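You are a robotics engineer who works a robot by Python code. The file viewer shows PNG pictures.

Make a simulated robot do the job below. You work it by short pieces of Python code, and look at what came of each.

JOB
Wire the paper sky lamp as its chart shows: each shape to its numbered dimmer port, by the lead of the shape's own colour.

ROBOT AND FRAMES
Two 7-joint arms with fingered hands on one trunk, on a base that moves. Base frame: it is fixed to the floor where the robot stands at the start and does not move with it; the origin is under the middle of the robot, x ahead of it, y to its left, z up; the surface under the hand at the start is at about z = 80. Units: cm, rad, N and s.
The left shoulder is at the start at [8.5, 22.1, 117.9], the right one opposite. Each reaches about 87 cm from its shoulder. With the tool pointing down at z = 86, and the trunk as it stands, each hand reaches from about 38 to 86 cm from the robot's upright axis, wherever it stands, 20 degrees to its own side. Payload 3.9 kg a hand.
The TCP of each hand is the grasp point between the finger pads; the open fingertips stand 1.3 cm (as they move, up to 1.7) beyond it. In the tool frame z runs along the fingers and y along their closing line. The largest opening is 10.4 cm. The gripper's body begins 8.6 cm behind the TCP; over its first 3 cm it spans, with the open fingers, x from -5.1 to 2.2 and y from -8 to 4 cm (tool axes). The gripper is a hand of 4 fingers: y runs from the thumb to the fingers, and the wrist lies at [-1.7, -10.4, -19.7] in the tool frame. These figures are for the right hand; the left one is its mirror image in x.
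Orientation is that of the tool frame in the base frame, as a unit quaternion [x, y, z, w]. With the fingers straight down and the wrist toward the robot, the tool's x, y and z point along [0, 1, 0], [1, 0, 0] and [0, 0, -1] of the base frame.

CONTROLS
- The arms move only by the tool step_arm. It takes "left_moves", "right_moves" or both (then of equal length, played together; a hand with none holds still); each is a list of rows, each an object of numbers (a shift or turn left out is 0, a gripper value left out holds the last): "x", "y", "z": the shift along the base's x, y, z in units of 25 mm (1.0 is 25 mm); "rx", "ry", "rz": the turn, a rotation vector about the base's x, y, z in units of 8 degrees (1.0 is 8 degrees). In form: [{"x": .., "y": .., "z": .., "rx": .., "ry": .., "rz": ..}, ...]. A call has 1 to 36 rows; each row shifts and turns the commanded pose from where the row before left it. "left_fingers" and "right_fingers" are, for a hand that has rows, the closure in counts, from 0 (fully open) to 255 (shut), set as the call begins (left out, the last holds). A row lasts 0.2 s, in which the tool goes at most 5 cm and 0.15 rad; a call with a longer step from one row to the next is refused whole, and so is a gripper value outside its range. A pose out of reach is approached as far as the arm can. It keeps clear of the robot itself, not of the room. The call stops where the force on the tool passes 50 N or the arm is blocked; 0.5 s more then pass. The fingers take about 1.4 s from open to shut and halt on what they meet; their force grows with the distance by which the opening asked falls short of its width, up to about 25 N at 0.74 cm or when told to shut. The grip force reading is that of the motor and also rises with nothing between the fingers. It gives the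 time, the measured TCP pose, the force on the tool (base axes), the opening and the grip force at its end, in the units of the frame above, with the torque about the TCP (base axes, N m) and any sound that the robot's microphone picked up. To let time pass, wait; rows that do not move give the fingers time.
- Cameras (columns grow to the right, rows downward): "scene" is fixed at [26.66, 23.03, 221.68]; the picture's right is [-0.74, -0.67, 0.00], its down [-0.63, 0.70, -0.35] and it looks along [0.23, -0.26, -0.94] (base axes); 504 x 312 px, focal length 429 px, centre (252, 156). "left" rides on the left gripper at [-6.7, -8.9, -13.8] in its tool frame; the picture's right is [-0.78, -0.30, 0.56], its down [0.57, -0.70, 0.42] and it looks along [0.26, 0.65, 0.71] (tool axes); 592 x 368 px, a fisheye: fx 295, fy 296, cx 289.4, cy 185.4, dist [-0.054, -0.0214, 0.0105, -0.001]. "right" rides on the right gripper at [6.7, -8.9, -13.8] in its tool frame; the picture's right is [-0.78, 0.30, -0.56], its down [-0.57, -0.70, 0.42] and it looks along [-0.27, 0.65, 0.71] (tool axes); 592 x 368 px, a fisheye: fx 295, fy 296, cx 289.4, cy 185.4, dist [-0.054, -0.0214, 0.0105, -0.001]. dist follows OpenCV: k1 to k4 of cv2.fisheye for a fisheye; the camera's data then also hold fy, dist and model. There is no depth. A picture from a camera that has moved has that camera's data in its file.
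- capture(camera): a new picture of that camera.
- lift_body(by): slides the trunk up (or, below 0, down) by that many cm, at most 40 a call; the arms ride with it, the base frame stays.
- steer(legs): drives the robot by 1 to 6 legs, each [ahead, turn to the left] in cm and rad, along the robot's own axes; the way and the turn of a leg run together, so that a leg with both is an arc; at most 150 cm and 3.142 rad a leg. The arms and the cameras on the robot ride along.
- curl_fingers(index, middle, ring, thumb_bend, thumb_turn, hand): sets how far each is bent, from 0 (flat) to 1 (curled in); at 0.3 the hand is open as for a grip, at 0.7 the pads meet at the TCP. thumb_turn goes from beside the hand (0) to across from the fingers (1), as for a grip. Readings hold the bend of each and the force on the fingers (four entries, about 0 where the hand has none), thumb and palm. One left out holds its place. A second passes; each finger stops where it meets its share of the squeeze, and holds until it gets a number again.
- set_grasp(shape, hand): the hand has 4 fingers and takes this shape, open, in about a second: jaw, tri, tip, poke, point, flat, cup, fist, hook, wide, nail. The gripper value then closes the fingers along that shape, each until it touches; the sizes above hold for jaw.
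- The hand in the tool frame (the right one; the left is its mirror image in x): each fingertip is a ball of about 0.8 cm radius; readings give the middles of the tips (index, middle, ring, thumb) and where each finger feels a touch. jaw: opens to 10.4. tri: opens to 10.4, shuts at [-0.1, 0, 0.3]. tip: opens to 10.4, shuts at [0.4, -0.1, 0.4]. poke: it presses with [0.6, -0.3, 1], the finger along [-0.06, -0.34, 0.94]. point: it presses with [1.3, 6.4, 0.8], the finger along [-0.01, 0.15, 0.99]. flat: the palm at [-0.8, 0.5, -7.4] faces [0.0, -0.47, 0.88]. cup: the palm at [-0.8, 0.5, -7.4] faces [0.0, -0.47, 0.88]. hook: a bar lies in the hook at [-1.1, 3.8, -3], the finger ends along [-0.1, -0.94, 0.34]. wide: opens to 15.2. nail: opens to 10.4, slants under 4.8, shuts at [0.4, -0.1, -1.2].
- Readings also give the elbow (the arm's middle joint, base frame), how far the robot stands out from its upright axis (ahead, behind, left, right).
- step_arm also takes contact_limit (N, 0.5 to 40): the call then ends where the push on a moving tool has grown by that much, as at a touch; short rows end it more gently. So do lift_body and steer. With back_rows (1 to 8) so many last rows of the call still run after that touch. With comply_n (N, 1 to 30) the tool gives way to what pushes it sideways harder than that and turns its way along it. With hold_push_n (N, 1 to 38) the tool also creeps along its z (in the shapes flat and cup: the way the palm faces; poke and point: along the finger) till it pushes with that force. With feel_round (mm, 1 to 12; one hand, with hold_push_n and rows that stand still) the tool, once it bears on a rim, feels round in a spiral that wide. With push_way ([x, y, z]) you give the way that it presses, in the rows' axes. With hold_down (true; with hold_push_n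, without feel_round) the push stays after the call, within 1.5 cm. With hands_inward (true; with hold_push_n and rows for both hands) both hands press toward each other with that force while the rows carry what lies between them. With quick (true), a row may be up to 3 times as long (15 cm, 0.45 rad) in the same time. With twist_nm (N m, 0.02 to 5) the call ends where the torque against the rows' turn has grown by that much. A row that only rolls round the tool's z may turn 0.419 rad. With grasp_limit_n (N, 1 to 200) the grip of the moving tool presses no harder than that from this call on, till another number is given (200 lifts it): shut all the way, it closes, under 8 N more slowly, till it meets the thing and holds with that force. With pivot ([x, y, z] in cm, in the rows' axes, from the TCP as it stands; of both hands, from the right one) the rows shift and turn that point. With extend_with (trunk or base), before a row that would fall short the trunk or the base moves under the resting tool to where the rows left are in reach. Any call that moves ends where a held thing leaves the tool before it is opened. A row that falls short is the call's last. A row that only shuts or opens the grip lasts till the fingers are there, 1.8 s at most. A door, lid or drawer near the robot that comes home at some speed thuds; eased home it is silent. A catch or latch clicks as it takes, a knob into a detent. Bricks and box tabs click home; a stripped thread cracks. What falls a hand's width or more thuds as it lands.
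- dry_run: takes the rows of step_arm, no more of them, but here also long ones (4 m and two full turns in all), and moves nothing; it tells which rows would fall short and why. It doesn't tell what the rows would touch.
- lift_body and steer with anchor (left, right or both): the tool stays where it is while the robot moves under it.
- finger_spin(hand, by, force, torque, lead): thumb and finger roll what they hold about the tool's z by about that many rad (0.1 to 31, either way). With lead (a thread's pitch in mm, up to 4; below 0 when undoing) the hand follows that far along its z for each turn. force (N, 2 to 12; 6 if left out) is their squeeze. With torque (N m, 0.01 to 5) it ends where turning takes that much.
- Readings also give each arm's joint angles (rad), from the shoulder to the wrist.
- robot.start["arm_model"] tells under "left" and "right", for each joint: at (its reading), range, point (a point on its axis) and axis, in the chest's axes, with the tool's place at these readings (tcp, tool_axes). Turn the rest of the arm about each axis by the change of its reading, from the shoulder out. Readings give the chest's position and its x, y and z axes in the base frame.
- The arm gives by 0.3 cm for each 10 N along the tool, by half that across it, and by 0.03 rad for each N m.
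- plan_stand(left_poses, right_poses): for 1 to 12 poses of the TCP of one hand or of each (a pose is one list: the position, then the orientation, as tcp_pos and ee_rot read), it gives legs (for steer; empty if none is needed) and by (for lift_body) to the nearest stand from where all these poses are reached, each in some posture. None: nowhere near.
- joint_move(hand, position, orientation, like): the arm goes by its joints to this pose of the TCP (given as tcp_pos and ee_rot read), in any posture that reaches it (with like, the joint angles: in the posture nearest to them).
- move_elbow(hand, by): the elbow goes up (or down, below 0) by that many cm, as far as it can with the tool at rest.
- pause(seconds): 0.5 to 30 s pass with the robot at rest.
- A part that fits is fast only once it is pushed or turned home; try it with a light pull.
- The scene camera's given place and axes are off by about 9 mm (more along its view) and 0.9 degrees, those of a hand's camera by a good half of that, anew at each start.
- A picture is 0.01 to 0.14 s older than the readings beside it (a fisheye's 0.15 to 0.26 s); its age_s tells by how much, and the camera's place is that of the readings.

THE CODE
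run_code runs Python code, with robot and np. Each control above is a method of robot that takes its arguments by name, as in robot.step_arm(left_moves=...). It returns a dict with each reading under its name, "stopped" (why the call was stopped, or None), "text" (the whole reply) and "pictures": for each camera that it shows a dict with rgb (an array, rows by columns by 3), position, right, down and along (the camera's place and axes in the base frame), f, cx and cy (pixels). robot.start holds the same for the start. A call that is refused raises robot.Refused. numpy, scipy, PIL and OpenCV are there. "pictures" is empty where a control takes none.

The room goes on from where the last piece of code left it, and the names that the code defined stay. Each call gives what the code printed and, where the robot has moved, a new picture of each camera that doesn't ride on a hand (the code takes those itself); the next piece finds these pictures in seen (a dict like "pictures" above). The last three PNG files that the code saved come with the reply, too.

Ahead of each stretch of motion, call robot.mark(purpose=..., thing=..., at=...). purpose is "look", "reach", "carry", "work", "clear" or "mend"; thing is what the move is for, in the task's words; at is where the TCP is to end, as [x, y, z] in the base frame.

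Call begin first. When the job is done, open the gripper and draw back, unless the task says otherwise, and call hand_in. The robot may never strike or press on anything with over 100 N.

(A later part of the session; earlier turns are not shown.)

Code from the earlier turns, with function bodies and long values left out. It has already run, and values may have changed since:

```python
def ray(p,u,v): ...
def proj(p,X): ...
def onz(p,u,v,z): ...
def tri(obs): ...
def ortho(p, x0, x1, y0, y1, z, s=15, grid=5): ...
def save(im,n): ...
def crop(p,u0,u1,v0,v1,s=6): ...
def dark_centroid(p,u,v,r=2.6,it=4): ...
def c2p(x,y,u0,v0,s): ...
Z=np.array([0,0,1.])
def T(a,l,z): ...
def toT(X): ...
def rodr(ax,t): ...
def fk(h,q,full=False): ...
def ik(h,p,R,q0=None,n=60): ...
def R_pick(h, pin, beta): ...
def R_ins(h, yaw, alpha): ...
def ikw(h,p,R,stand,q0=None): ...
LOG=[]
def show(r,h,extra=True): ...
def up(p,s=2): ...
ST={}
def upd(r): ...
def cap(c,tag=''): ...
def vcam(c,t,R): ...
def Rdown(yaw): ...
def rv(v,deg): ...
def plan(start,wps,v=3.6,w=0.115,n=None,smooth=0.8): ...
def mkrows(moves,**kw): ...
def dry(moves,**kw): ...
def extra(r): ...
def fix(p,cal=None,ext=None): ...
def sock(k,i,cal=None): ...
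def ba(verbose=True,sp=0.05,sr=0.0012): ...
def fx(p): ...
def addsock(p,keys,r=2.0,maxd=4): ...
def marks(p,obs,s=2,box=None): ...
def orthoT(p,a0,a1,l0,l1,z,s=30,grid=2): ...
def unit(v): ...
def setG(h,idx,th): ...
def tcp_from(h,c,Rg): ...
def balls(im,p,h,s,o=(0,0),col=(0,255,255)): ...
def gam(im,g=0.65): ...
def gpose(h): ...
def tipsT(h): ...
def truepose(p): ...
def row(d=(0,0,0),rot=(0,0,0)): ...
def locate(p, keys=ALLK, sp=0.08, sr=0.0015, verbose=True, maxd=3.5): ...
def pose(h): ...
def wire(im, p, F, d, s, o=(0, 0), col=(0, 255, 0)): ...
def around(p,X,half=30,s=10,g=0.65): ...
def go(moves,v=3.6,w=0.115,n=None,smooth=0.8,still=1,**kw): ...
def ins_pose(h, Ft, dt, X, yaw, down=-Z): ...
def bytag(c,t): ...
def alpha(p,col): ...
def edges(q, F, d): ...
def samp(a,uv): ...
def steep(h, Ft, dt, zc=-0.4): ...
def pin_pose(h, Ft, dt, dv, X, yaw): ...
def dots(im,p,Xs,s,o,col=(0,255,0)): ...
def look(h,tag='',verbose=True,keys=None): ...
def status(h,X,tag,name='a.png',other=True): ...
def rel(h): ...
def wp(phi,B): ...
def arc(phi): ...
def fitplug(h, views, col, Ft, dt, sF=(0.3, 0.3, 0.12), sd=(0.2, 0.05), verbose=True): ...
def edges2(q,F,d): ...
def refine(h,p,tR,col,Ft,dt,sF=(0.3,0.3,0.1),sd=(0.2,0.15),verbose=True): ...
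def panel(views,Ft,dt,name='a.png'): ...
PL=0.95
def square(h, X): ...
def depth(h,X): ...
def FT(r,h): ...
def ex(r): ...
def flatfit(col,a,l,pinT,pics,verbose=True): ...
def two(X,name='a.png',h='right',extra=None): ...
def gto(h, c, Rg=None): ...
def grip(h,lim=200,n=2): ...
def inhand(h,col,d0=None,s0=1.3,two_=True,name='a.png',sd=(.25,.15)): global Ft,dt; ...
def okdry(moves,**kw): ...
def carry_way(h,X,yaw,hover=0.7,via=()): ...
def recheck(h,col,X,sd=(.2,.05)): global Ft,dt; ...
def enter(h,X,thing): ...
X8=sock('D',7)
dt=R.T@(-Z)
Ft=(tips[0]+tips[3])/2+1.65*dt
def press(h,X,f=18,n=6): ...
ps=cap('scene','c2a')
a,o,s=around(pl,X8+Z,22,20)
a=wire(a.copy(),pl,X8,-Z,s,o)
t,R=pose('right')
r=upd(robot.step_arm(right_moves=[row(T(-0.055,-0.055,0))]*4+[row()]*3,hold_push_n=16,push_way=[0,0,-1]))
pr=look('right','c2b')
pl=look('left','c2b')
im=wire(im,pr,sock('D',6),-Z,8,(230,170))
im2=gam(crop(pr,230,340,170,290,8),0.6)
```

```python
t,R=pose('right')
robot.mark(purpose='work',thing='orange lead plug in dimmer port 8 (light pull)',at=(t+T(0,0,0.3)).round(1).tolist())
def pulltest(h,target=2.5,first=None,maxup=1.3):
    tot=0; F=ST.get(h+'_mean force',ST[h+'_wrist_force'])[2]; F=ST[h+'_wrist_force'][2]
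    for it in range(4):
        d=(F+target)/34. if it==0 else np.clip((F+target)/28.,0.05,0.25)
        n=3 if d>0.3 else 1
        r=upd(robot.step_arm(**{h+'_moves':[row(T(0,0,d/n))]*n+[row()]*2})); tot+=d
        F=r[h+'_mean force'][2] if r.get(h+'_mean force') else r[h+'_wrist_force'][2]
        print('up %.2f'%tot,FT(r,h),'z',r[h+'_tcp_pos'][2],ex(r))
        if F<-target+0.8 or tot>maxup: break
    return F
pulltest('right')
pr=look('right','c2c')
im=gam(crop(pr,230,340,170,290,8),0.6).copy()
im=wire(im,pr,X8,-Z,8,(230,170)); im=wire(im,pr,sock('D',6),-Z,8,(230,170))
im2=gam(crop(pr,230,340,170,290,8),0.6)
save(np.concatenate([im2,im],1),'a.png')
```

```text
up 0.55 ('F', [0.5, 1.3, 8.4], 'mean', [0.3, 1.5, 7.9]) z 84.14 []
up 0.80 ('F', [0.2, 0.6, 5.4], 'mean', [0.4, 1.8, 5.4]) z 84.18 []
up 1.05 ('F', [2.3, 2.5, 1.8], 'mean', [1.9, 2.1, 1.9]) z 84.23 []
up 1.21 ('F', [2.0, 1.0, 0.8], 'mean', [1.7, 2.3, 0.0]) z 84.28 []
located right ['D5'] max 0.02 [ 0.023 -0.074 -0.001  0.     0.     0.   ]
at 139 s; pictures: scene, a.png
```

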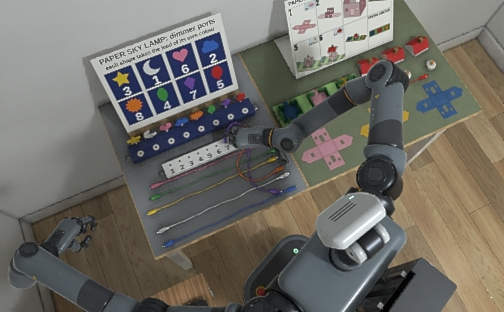

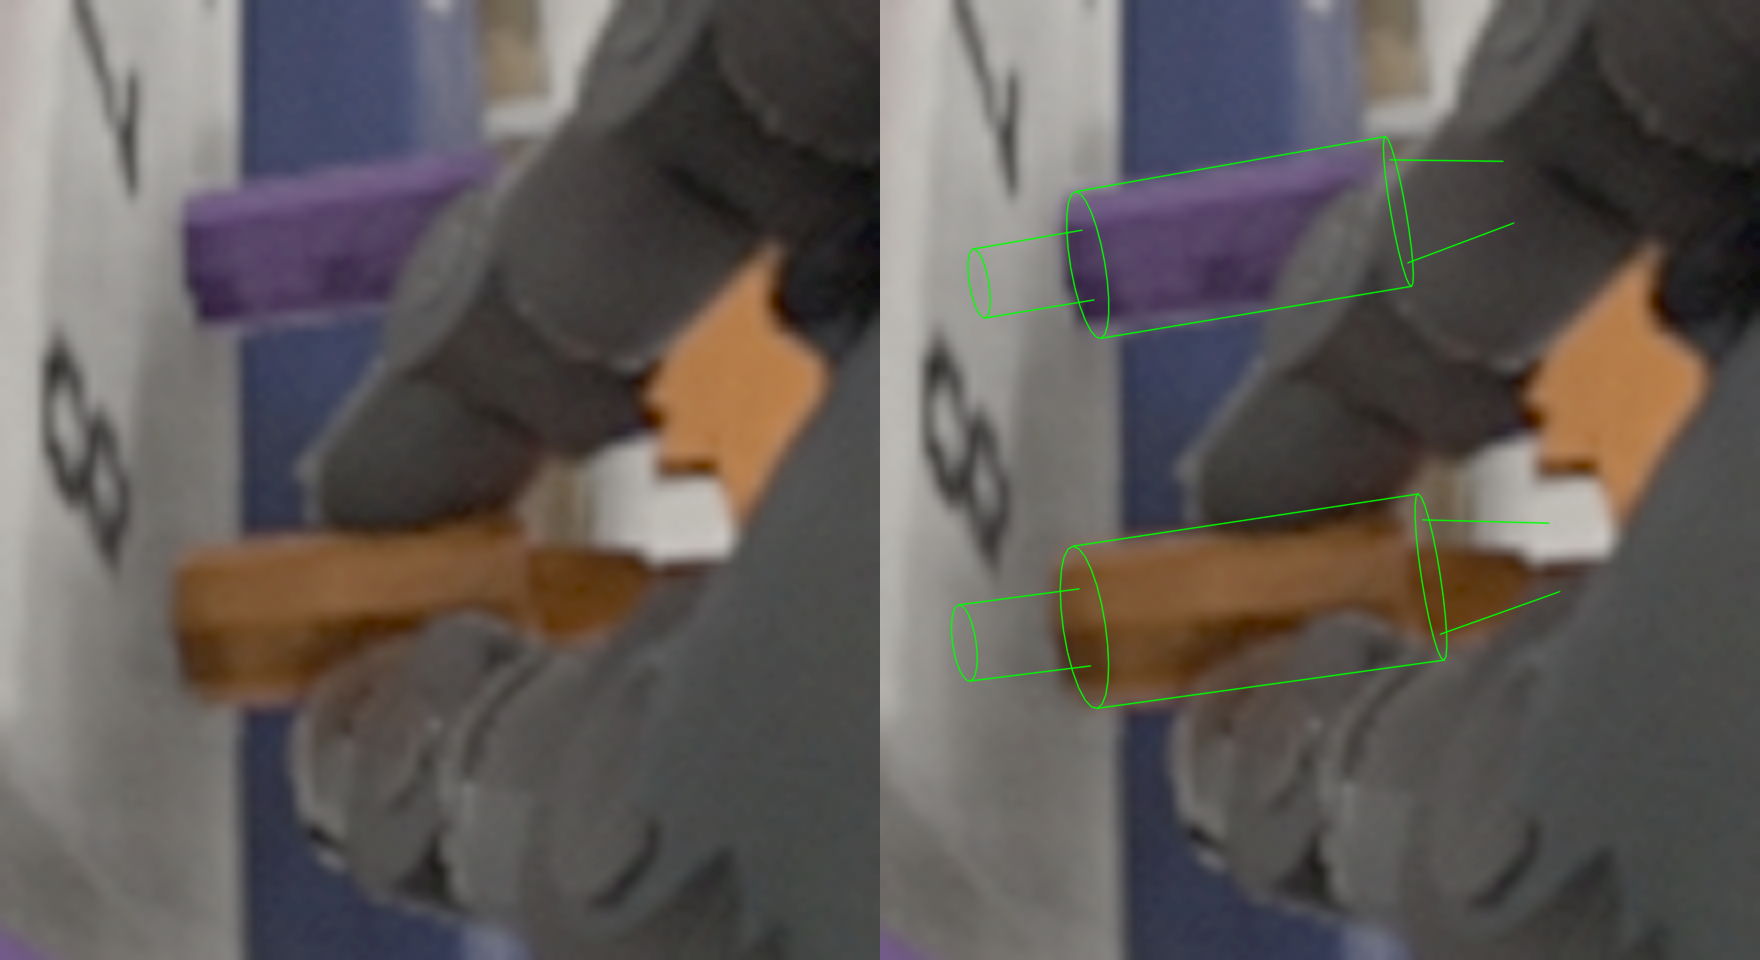

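```python
r=upd(robot.step_arm(right_moves=[row(T(0.06,0.09,0.12))]*2+[row()]*3))
print(FT(r,'right'),toT(np.array(r['right_tcp_pos'])).round(2),ex(r))
pr=look('right','c2d')
im=gam(crop(pr,230,340,170,290,8),0.6).copy()
im=wire(im,pr,X8,-Z,8,(230,170)); im=wire(im,pr,sock('D',6),-Z,8,(230,170))
im2=gam(crop(pr,230,340,170,290,8),0.6)
save(np.concatenate([im2,im],1),'a.png')
for L in LOG:
    if 'heard' in L: print(L['time_s'],L['heard'])
```

```text
('F', [0.9, -2.1, 1.0], 'mean', [0.6, -1.0, 0.4]) [71.25 11.63 84.5 ] []
located right ['D5'] max 0.00 [ 0.013 -0.012  0.001  0.     0.     0.   ]
62.9 snap
120.9 snap
at 140 s; pictures: scene, a.png
```

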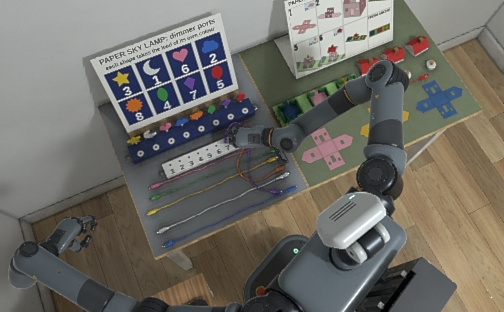

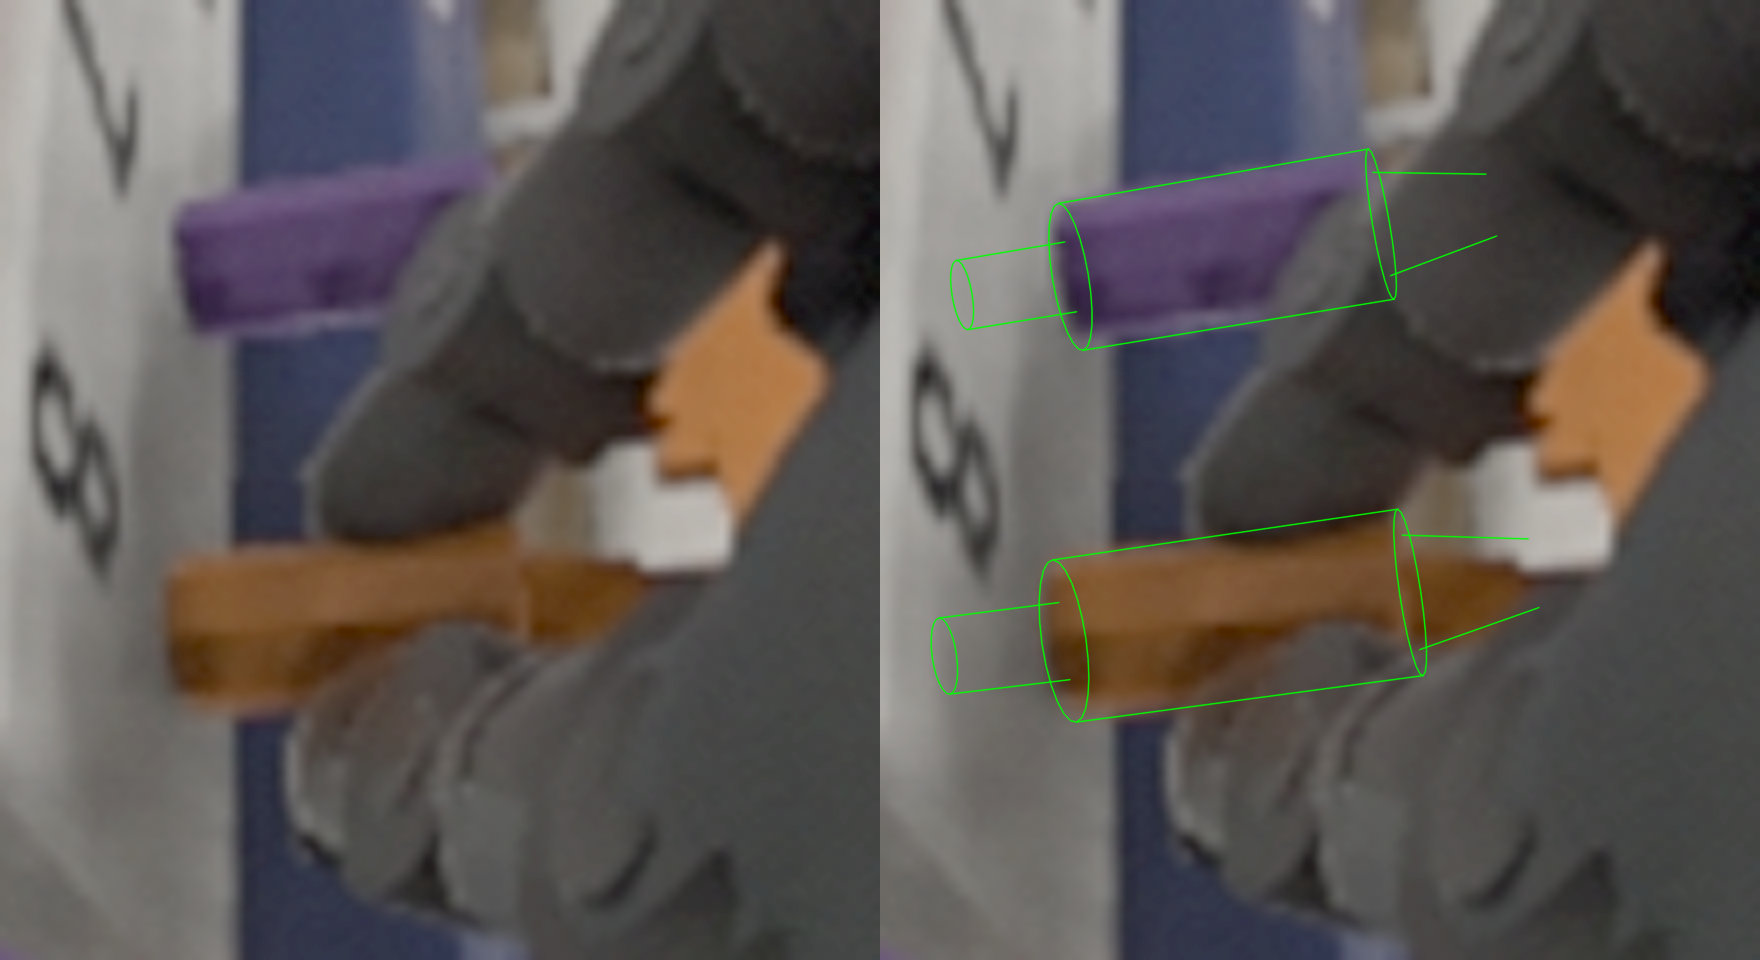

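```python
r=upd(robot.step_arm(right_moves=[row(T(0.0,0.0,0.125))]*2+[row()]*4))
print(FT(r,'right'),toT(np.array(r['right_tcp_pos'])).round(2),ex(r))
pr=look('right','c2e')
def zoom8():
    im=gam(crop(pr,230,340,170,290,8),0.6).copy()
    im=wire(im,pr,X8,-Z,8,(230,170)); im=wire(im,pr,sock('D',6),-Z,8,(230,170))
    im2=gam(crop(pr,230,340,170,290,8),0.6)
    save(np.concatenate([im2,im],1),'a.png')
zoom8()
for L in LOG[-32:]:
    print(L['time_s'],toT(np.array(L['right_tcp_pos'])).round(2),toT(np.array(L['right_wrist_force'])).round(1),L.get('right_mean force'),L['right_gripper_width'],L['right_finger forces'][0],L.get('heard'))
```

```text
('F', [-0.3, -2.4, -2.8], 'mean', [0.6, -1.2, -1.4]) [71.33 11.66 84.47] []
located right ['D5'] max 0.01 [ 0.012 -0.037 -0.001  0.     0.     0.   ]
82.2 [49.79 51.89 80.87] [0.3 2.8 4.2] [0.28, 0.99, 1.63] 0.23 18.8 None
84.6 [51.42 48.85 84.82] [ 0.   0.  -0.1] [0.01, -0.11, -0.2] 0.02 10.7 None
87.6 [50.3  52.97 80.88] [-0.5  0.1 -0.4] None 0.02 9.4 None
88.9 [50.31 52.98 80.89] [-0.3  0.7  0.4] [0.08, 0.1, 0.09] 2.71 0.0 None
89.6 [50.31 52.98 80.89] [-0.8 -0.6  0.4] [-0.19, 0.09, -0.01] 2.61 0.1 None
93.0 [49.86 52.44 81.82] [ 1.  -0.6  0.2] None 2.61 0.0 None
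93.9 [49.9  52.42 81.82] [-0.1 -0.2  0.4] [0.15, 0.03, 0.0] 2.46 0.0 None
95.0 [49.96 52.29 81.53] [0.  0.4 0.6] None 2.46 0.1 None
96.6 [49.76 52.24 79.88] [-1.2  0.6  0.4] [-0.04, -0.15, -0.08] 2.46 0.0 None
97.7 [49.79 52.23 79.88] [-0.7 -0.2 -1. ] [-0.21, 0.1, 0.14] 0.71 12.0 None
98.2 [49.79 52.23 79.88] [1.  0.3 0.3] [-0.26, 0.01, 0.08] 0.71 12.2 None
100.0 [51.8  48.82 85.39] [ 0.3 -0.4 -0.2] None 0.7 12.2 None
100.9 [51.8  48.76 85.35] [ 0.7 -1.3 -0.5] [0.16, 0.31, -0.05] 0.71 10.7 None
105.5 [71.07 14.07 86.1 ] [0.4 0.4 0.5] [-0.16, 0.16, 0.05] 0.7 10.4 None
109.1 [70.88 14.11 85.23] [ 0.2 -0.5  0.7] None 0.69 10.8 None
120.9 [70.87 14.05 83.7 ] [-1.8 -1.3  5.6] [-0.58, 0.31, 7.55] 0.7 11.8 snap
121.7 [70.86 13.99 83.87] [-1.6 -0.9 -0.6] [-2.33, -0.06, -0.2] 0.68 12.0 None
122.4 [70.86 13.97 83.91] [-1.4 -0.5 -1.8] [-1.34, 0.23, -1.42] 0.68 12.0 None
123.1 [70.84 13.94 84.  ] [-0.9 -0.7 -3.9] [-1.43, 0.0, -3.91] 0.68 11.8 None
124.4 [70.81 14.51 84.58] [-2.7  6.   3.3] [0.34, 2.8, 3.84] 2.91 0.1 None
126.5 [69.   11.03 86.88] [ 0.9  0.2 -1. ] [-0.27, 0.26, -0.03] 4.21 0.0 None
128.3 [68.96 11.37 85.61] [-0.1  0.7  0.2] [0.07, -0.05, -0.01] 1.86 0.0 None
129.8 [71.25 11.63 84.76] [ 0.9 -0.1 -0.2] None 1.75 0.3 None
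131.8 [71.27 11.62 84.71] [-1.6  1.5  0.3] [-0.28, 0.42, 0.13] 0.4 16.4 None
133.4 [71.19 11.95 84.16] [-1.9 -0.3 16.4] [-0.87, 1.63, 11.39] 0.64 18.3 None
135.1 [70.92 11.61 83.94] [-0.   1.6 16.2] [0.23, 1.16, 16.45] 0.64 20.8 None
136.2 [71.1  11.6  84.14] [0.5 1.3 8.4] [0.85, 1.31, 7.9] 0.58 22.5 None
136.9 [71.1  11.59 84.18] [0.2 0.6 5.4] [1.13, 1.52, 5.4] 0.58 22.0 None
137.6 [71.13 11.56 84.23] [2.3 2.5 1.8] [2.53, 1.19, 1.92] 0.61 22.0 None
138.5 [71.14 11.52 84.28] [2.  1.  0.8] [2.44, 1.43, 0.03] 0.61 19.9 None
139.6 [71.25 11.63 84.5 ] [ 0.9 -2.1  1. ] [0.16, -1.18, 0.4] 0.63 17.8 None
140.9 [71.33 11.66 84.47] [-0.3 -2.4 -2.8] [0.09, -1.38, -1.4] 0.55 18.1 None
at 141 s; pictures: scene, a.png
```

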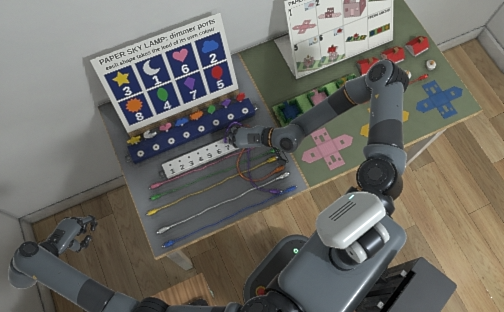

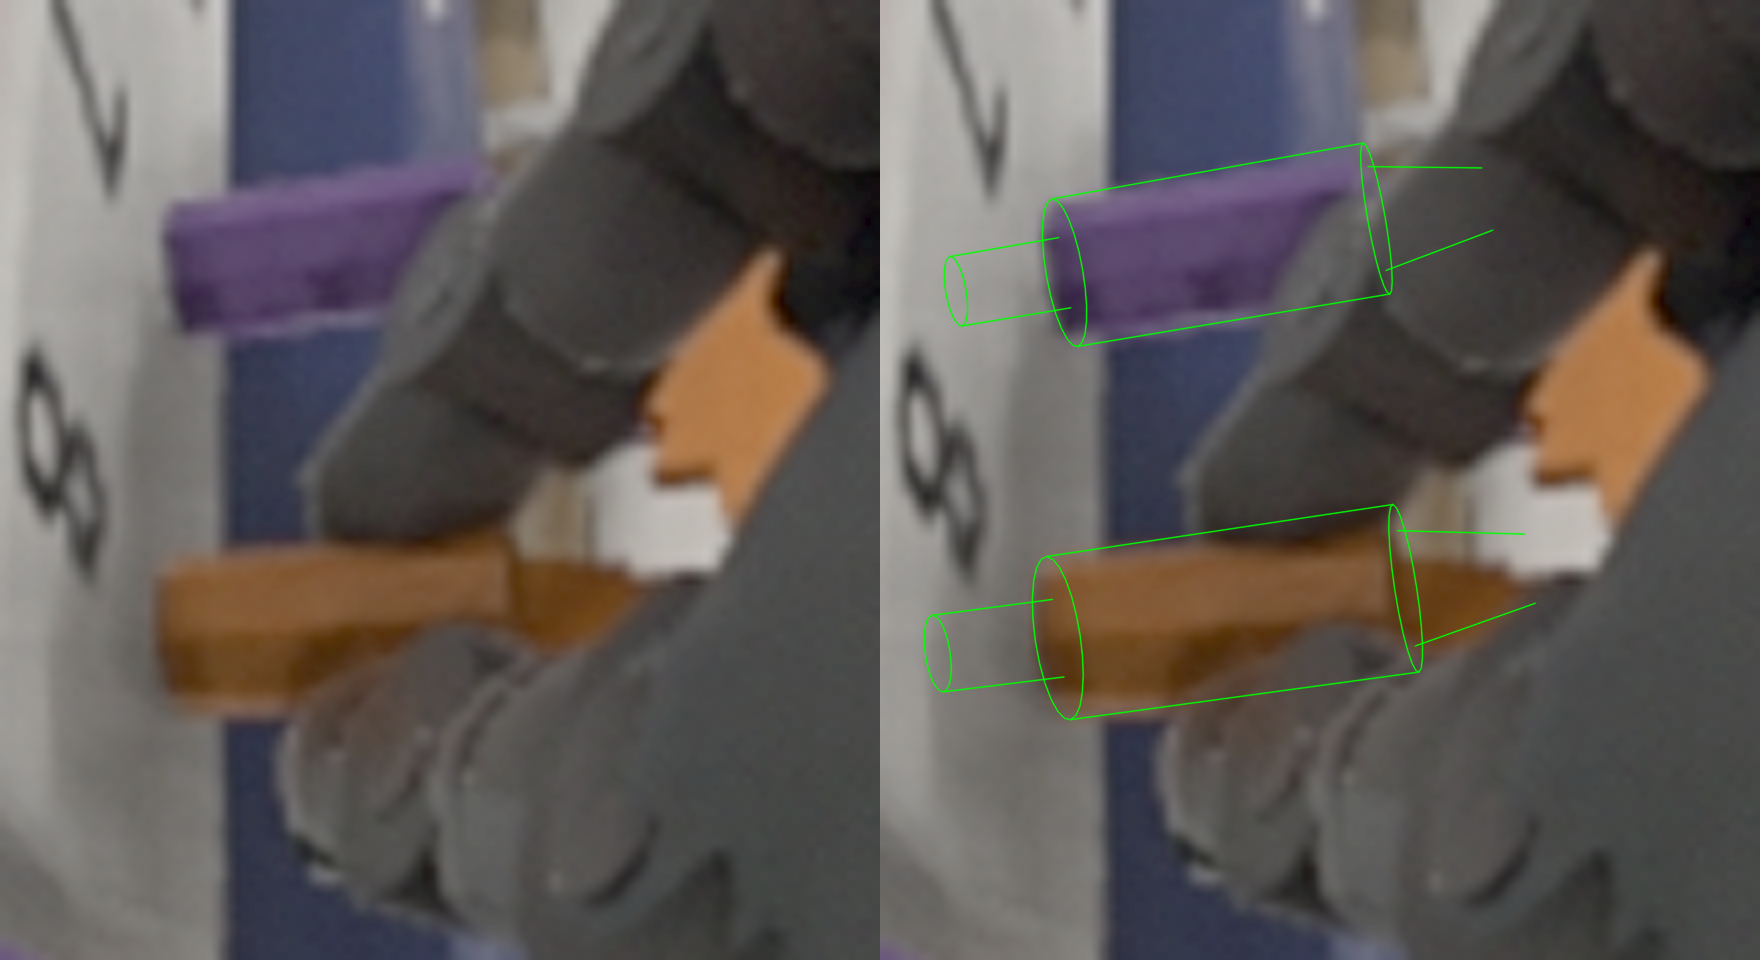

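```python
r=upd(robot.step_arm(right_moves=[row(T(0.0,0.0,0.1))]*2+[row()]*4))
print(FT(r,'right'),toT(np.array(r['right_tcp_pos'])).round(2),ex(r))
pr=look('right','c2f'); zoom8()
```

```text
('F', [-0.4, -1.3, -1.9], 'mean', [-0.3, -1.4, -1.8]) [71.26 11.58 84.6 ] []
located right ['D4', 'D5'] max 0.29 [ 0.013 -0.     0.058 -0.     0.     0.   ]
at 142 s; pictures: scene, a.png
```

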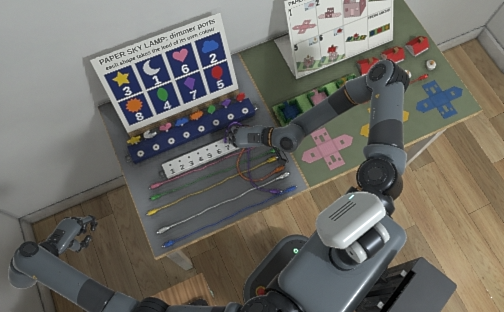

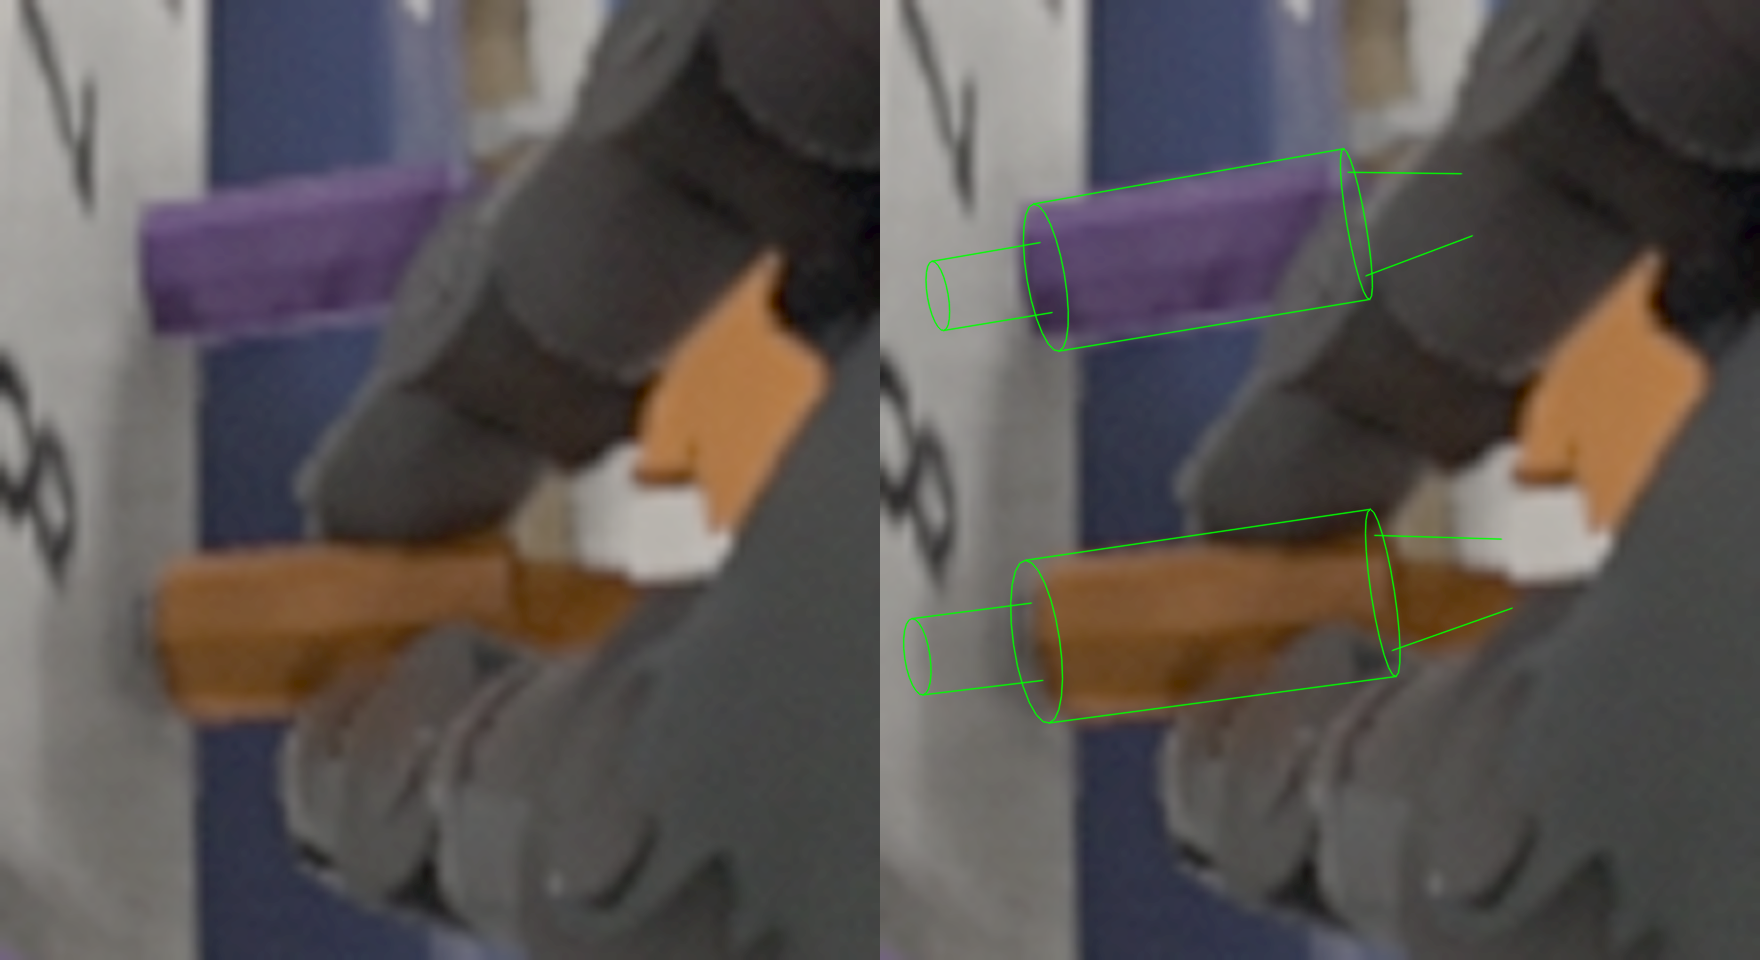

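```python
t,R=pose('right')
robot.mark(purpose='mend',thing='orange lead plug (lift clear of dimmer port 8)',at=(t+T(0,0,1.4)).round(1).tolist())
r=go({'right':[(t+T(0,0,1.4),R)]},v=0.6,still=2)
pr=look('right','c2g'); pl=look('left','c2g')
inhand('right','orange',d0=-Z,s0=1.6,two_=False)
```

```text
right rows 6 err [-0.24 -0.06  0.36] rot 0.004 w 0.55 ff [18.0, 0.0, 0.0, 0.1, 18.1, 0.0] F [0.9, 0.7, 0.5]
   >> ['heard: pop']
located right ['L6', 'D2', 'D3', 'D4', 'D5', 'D7'] max 0.17 [ 0.024 -0.076  0.019 -0.002  0.001 -0.   ]
located left ['L0', 'L1', 'D0', 'D1', 'D2', 'D3', 'D4', 'D5'] max 0.16 [ 0.141  0.     0.031 -0.001  0.001  0.001]
fit [-0.013 -0.136  0.016 -0.078  0.003] Ft [ 1.34 -0.61  1.41] dt [ 0.683 -0.237  0.691] cost -15.8
coarse dir [-0.041  0.104 -0.994]
pinch behind front 1.60, axis offset along closing 0.11, outward -0.02, angle to closing 4.3, alpha 46.3
refine [ 0.03  -0.019 -0.01   0.022 -0.135 -0.029] n [20, 13, 2] med 0.90
fine dir [-0.149  0.021 -0.989] cam over plug 1.23
pinch behind front 1.62, axis offset along closing 0.15, outward 0.01, angle to closing 0.9, alpha 53.2
at 144 s; pictures: scene, a.png
```

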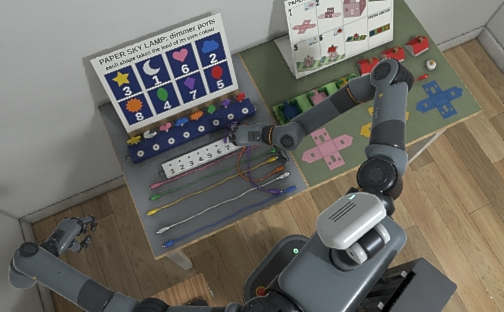

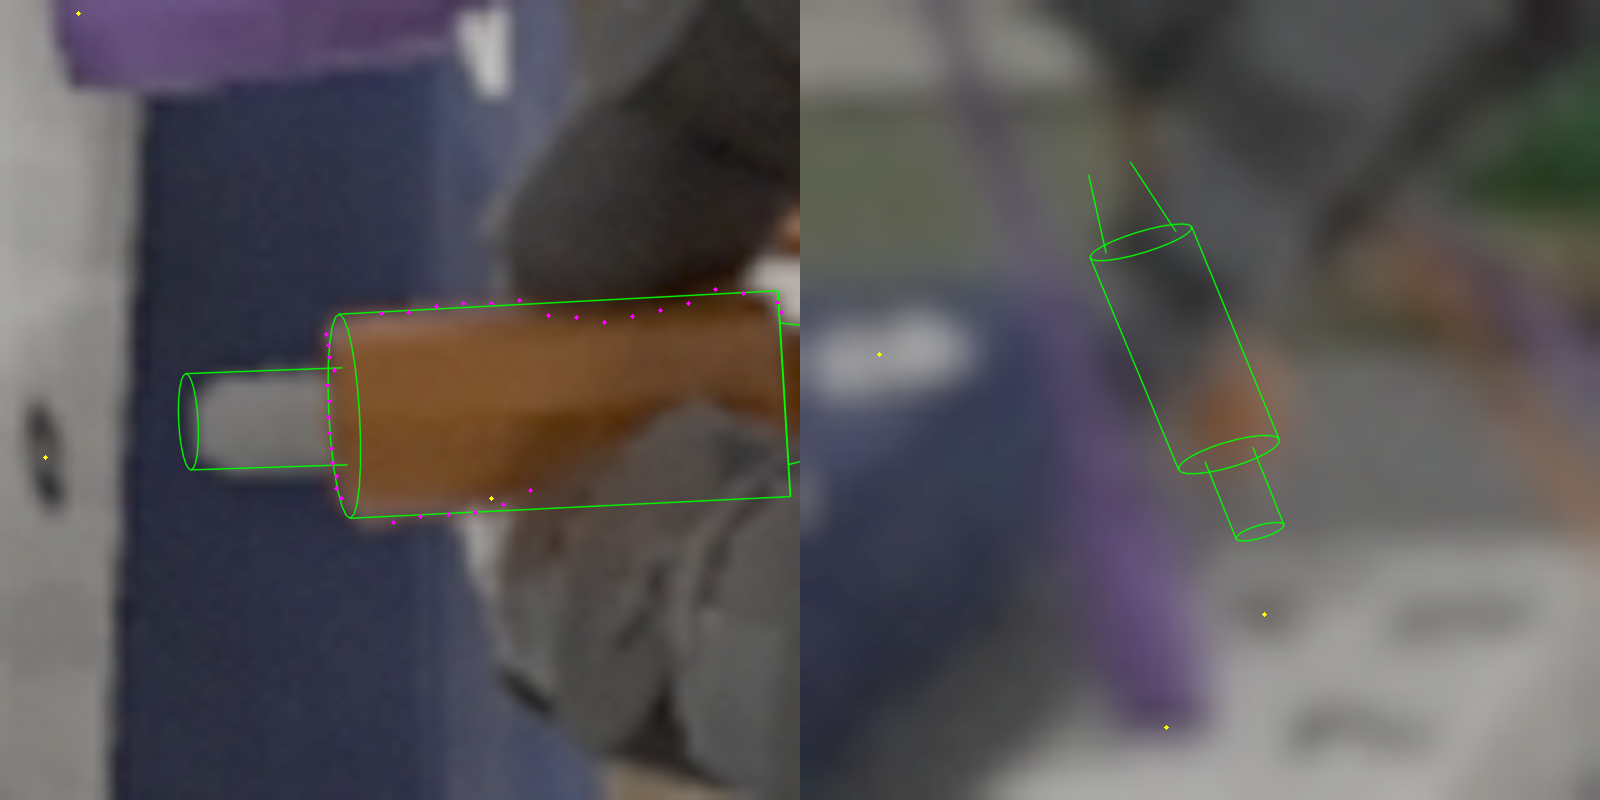

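```python
for tag in ['c2b','c2c','c2d','c2e','c2f']:
    p=bytag('right',tag); t_,R_=p['est']; Fe=R_.T@(X8-t_)
    print(tag,Fe.round(2),'up in tool',(R_.T@-Z).round(3),'proj',proj(fx(p),X8).round(1))
t,R=pose('right'); print('now',Ft.round(2),dt.round(3),proj(fx(pr),t+R@Ft).round(1))
for sd in [(.25,.15)]:
    F2,d2=fitplug('right',[(pr,(t,R)),(pl,(t,R))],'orange',Ft,dt,sF=(.35,.25,.3),sd=(.2,.15))
    print(toT(R@d2).round(3),toT(R@(F2-Ft)).round(2))
    panel([(pr,(t,R)),(pl,(t,R))],F2,d2)
print(toT(t+R@(Ft+PL*dt)-X8).round(2), tipsT('right').round(2))
```

```text
c2b [ 1.02 -0.61  1.09] up in tool [ 0.633 -0.346  0.692] proj [261.  250.4]
c2c [ 1.39 -0.62  1.19] up in tool [ 0.628 -0.333  0.703] proj [255.1 247.9]
c2d [ 1.46 -0.76  1.29] up in tool [ 0.628 -0.33   0.705] proj [252.6 249.6]
c2e [ 1.53 -0.8   1.22] up in tool [ 0.625 -0.331  0.707] proj [251.8 249.3]
c2f [ 1.63 -0.85  1.35] up in tool [ 0.626 -0.33   0.706] proj [249.2 249.7]
now [ 1.44 -0.72  1.3 ] [ 0.732 -0.325  0.599] [253.  249.1]
fit [ 0.046  0.014 -0.067 -0.011 -0.082] Ft [ 1.54 -0.81  1.19] dt [ 0.769 -0.356  0.532] cost -20.4
[-0.225 -0.009 -0.974] [-0.16 -0.08 -0.02]
[-0.21  0.01  1.02] [[70.94 12.47 86.  ]
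 [67.95 10.02 91.06]
 [68.85  9.09 92.73]
 [71.41 10.22 85.92]]
at 144 s; pictures: a.png
```

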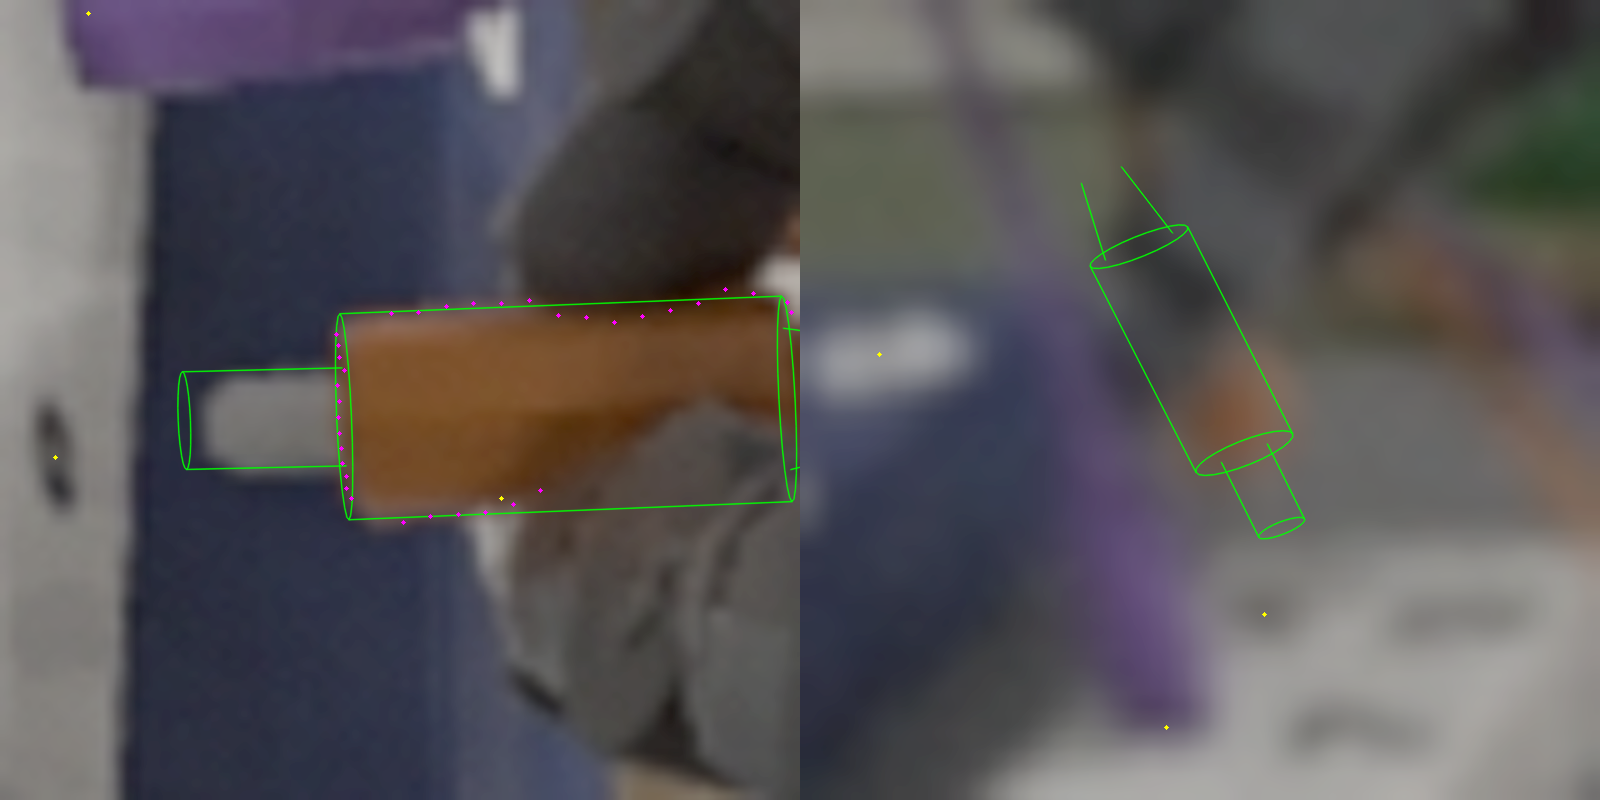

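```python
Ft=np.array([1.53,-0.80,1.21]); t,R=pose('right'); dt=R.T@unit(T(-0.125,0.025,-1))
r=enter('right',X8,'orange lead plug into dimmer port 8')
pr=look('right','c2h'); zoom8(); print(depth('right',X8))
```

```text
enter [-0.11  0.07 -0.43] ('F', [0.1, -0.6, 2.3], 'mean', None) []
[-0.11  0.09 -0.37]
at 146 s; pictures: scene, a.png
```

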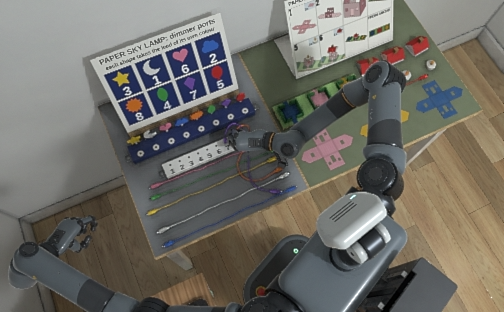

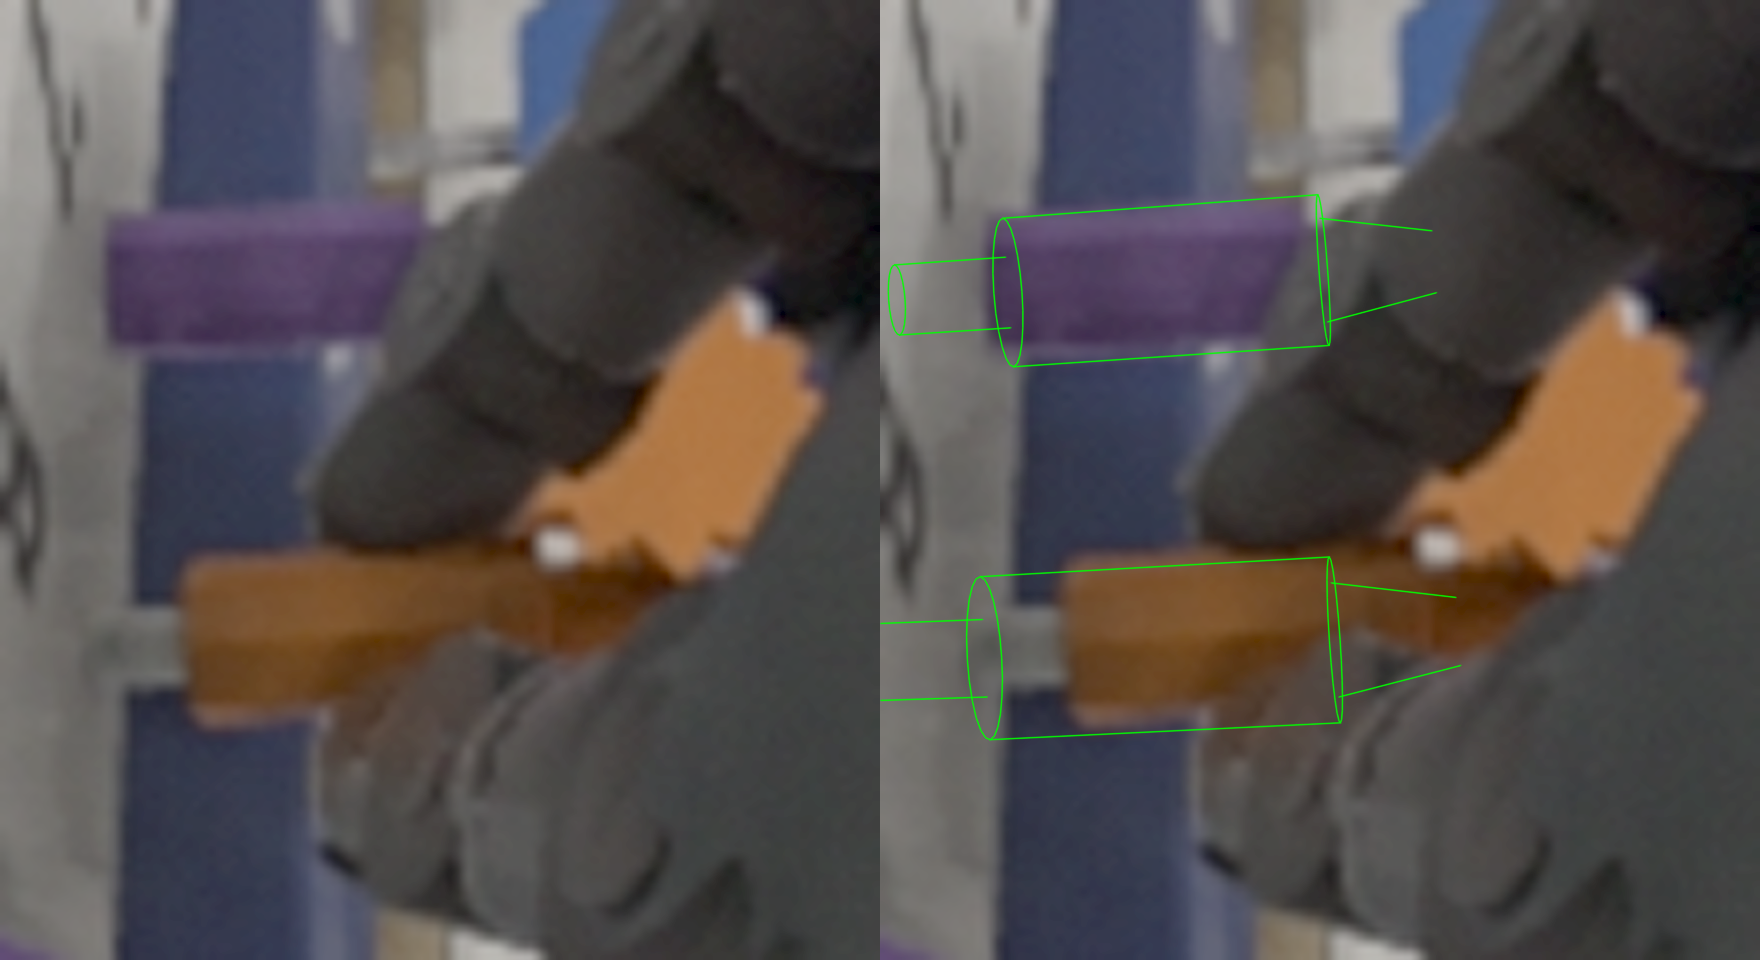

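```python
r=upd(robot.step_arm(right_moves=[row(T(0.0,-0.04,0))]*3+[row()]*3,hold_push_n=17,push_way=[0,0,-1]))
print(depth('right',X8),FT(r,'right'),r['right_finger forces'],ex(r))
pr=look('right','c2i'); zoom8()
```

```text
[ 0.04  0.09 -1.3 ] ('F', [0.8, 0.4, 12.7], 'mean', [-0.6, 0.6, 9.6]) [18.7, 0.0, 0.1, 0.0, 19.0, 0.0] ['heard: snap']
at 148 s; pictures: scene, a.png
```

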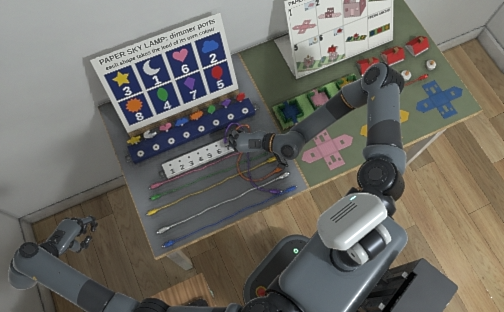

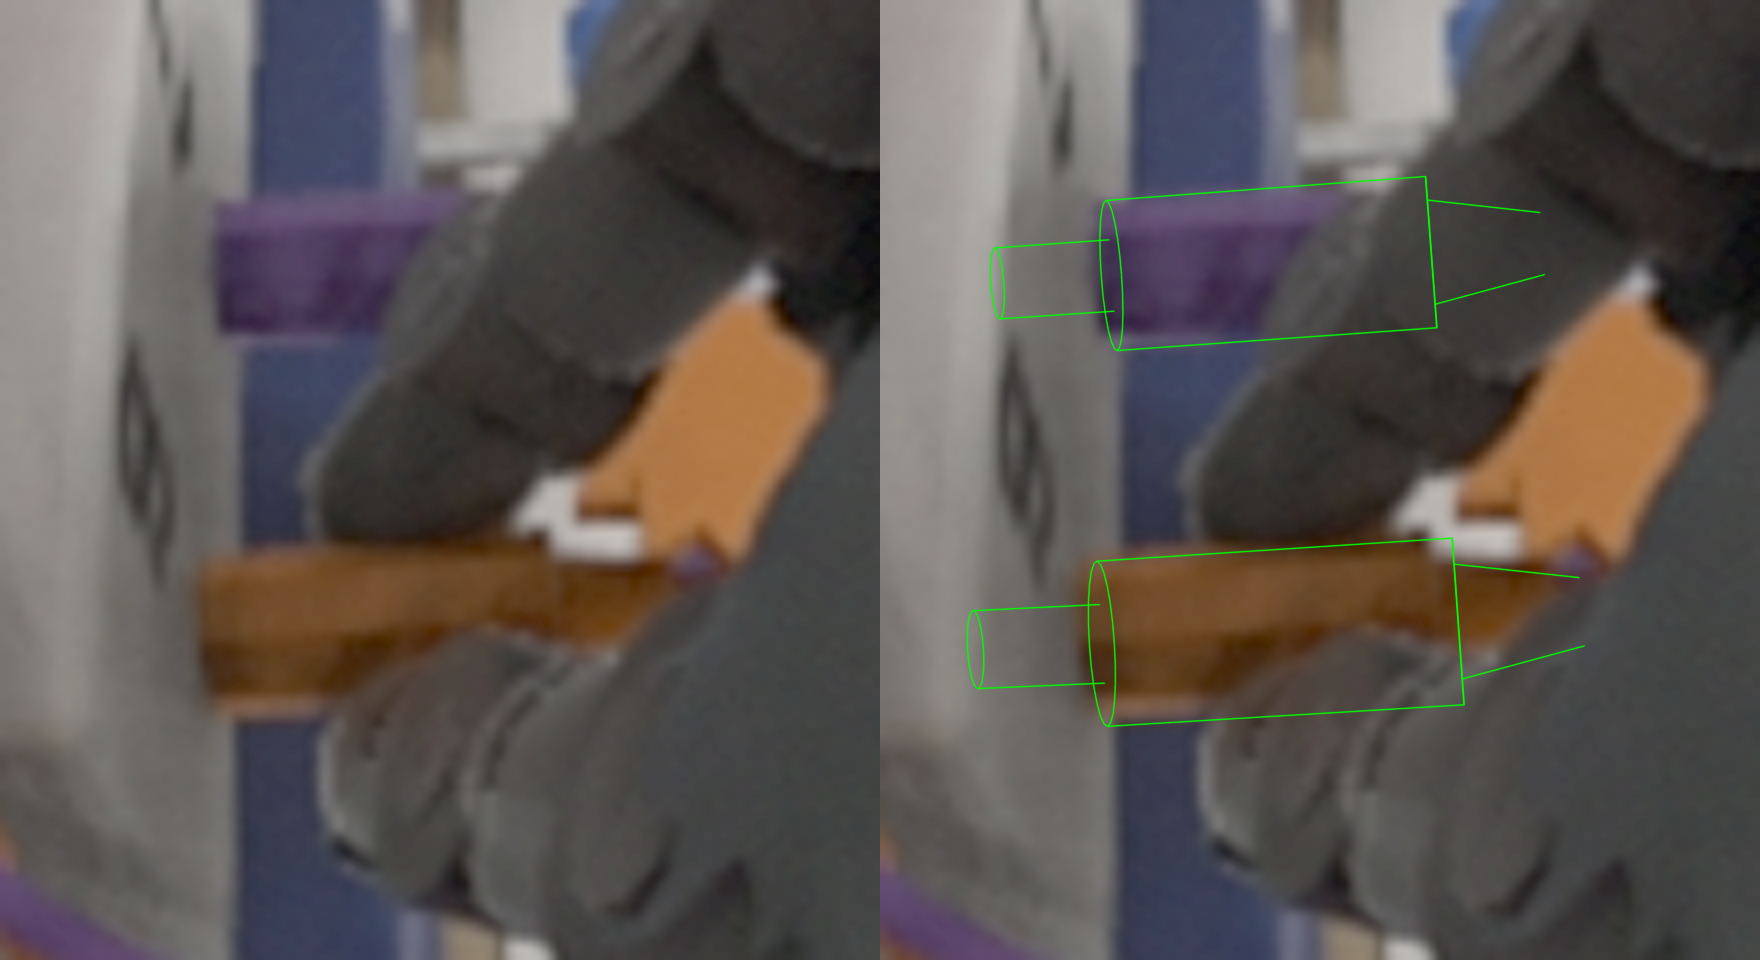

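```python
def pulltest(h,thing,target=2.6,k0=17.,side=(0,0)):
    t,R=pose(h); robot.mark(purpose='work',thing=thing+' (light pull)',at=(t+T(0,0,0.4)).round(1).tolist())
    tot=0; F=ST[h+'_wrist_force'][2]; sd=np.array(side,float)
    for it in range(4):
        d=(F+1.0)/k0 if it==0 else np.clip((F+target)/17.,0.06,0.3)
        n=3 if d>0.4 else (2 if d>0.15 else 1)
        r=upd(robot.step_arm(**{h+'_moves':[row(T(*(sd/n),d/n))]*n+[row()]*3})); tot+=d
        m=toT(np.array(r[h+'_mean force'])); F=m[2]; sd=np.clip(m[:2]/30,-0.08,0.08)*(abs(m[:2])>0.9)
        print('up %.2f'%tot,m.round(1),'z',r[h+'_tcp_pos'][2],ex(r))
        if F<-target+0.6 or tot>1.7: break
    return F
pulltest('right','orange lead plug in dimmer port 8')
pr=look('right','c2j'); zoom8()
```

```text
up 0.81 [-0.1  0.7  1.5] z 84.38 []
up 1.05 [-0.3  0.6 -3.8] z 84.32 []
at 150 s; pictures: scene, a.png
```

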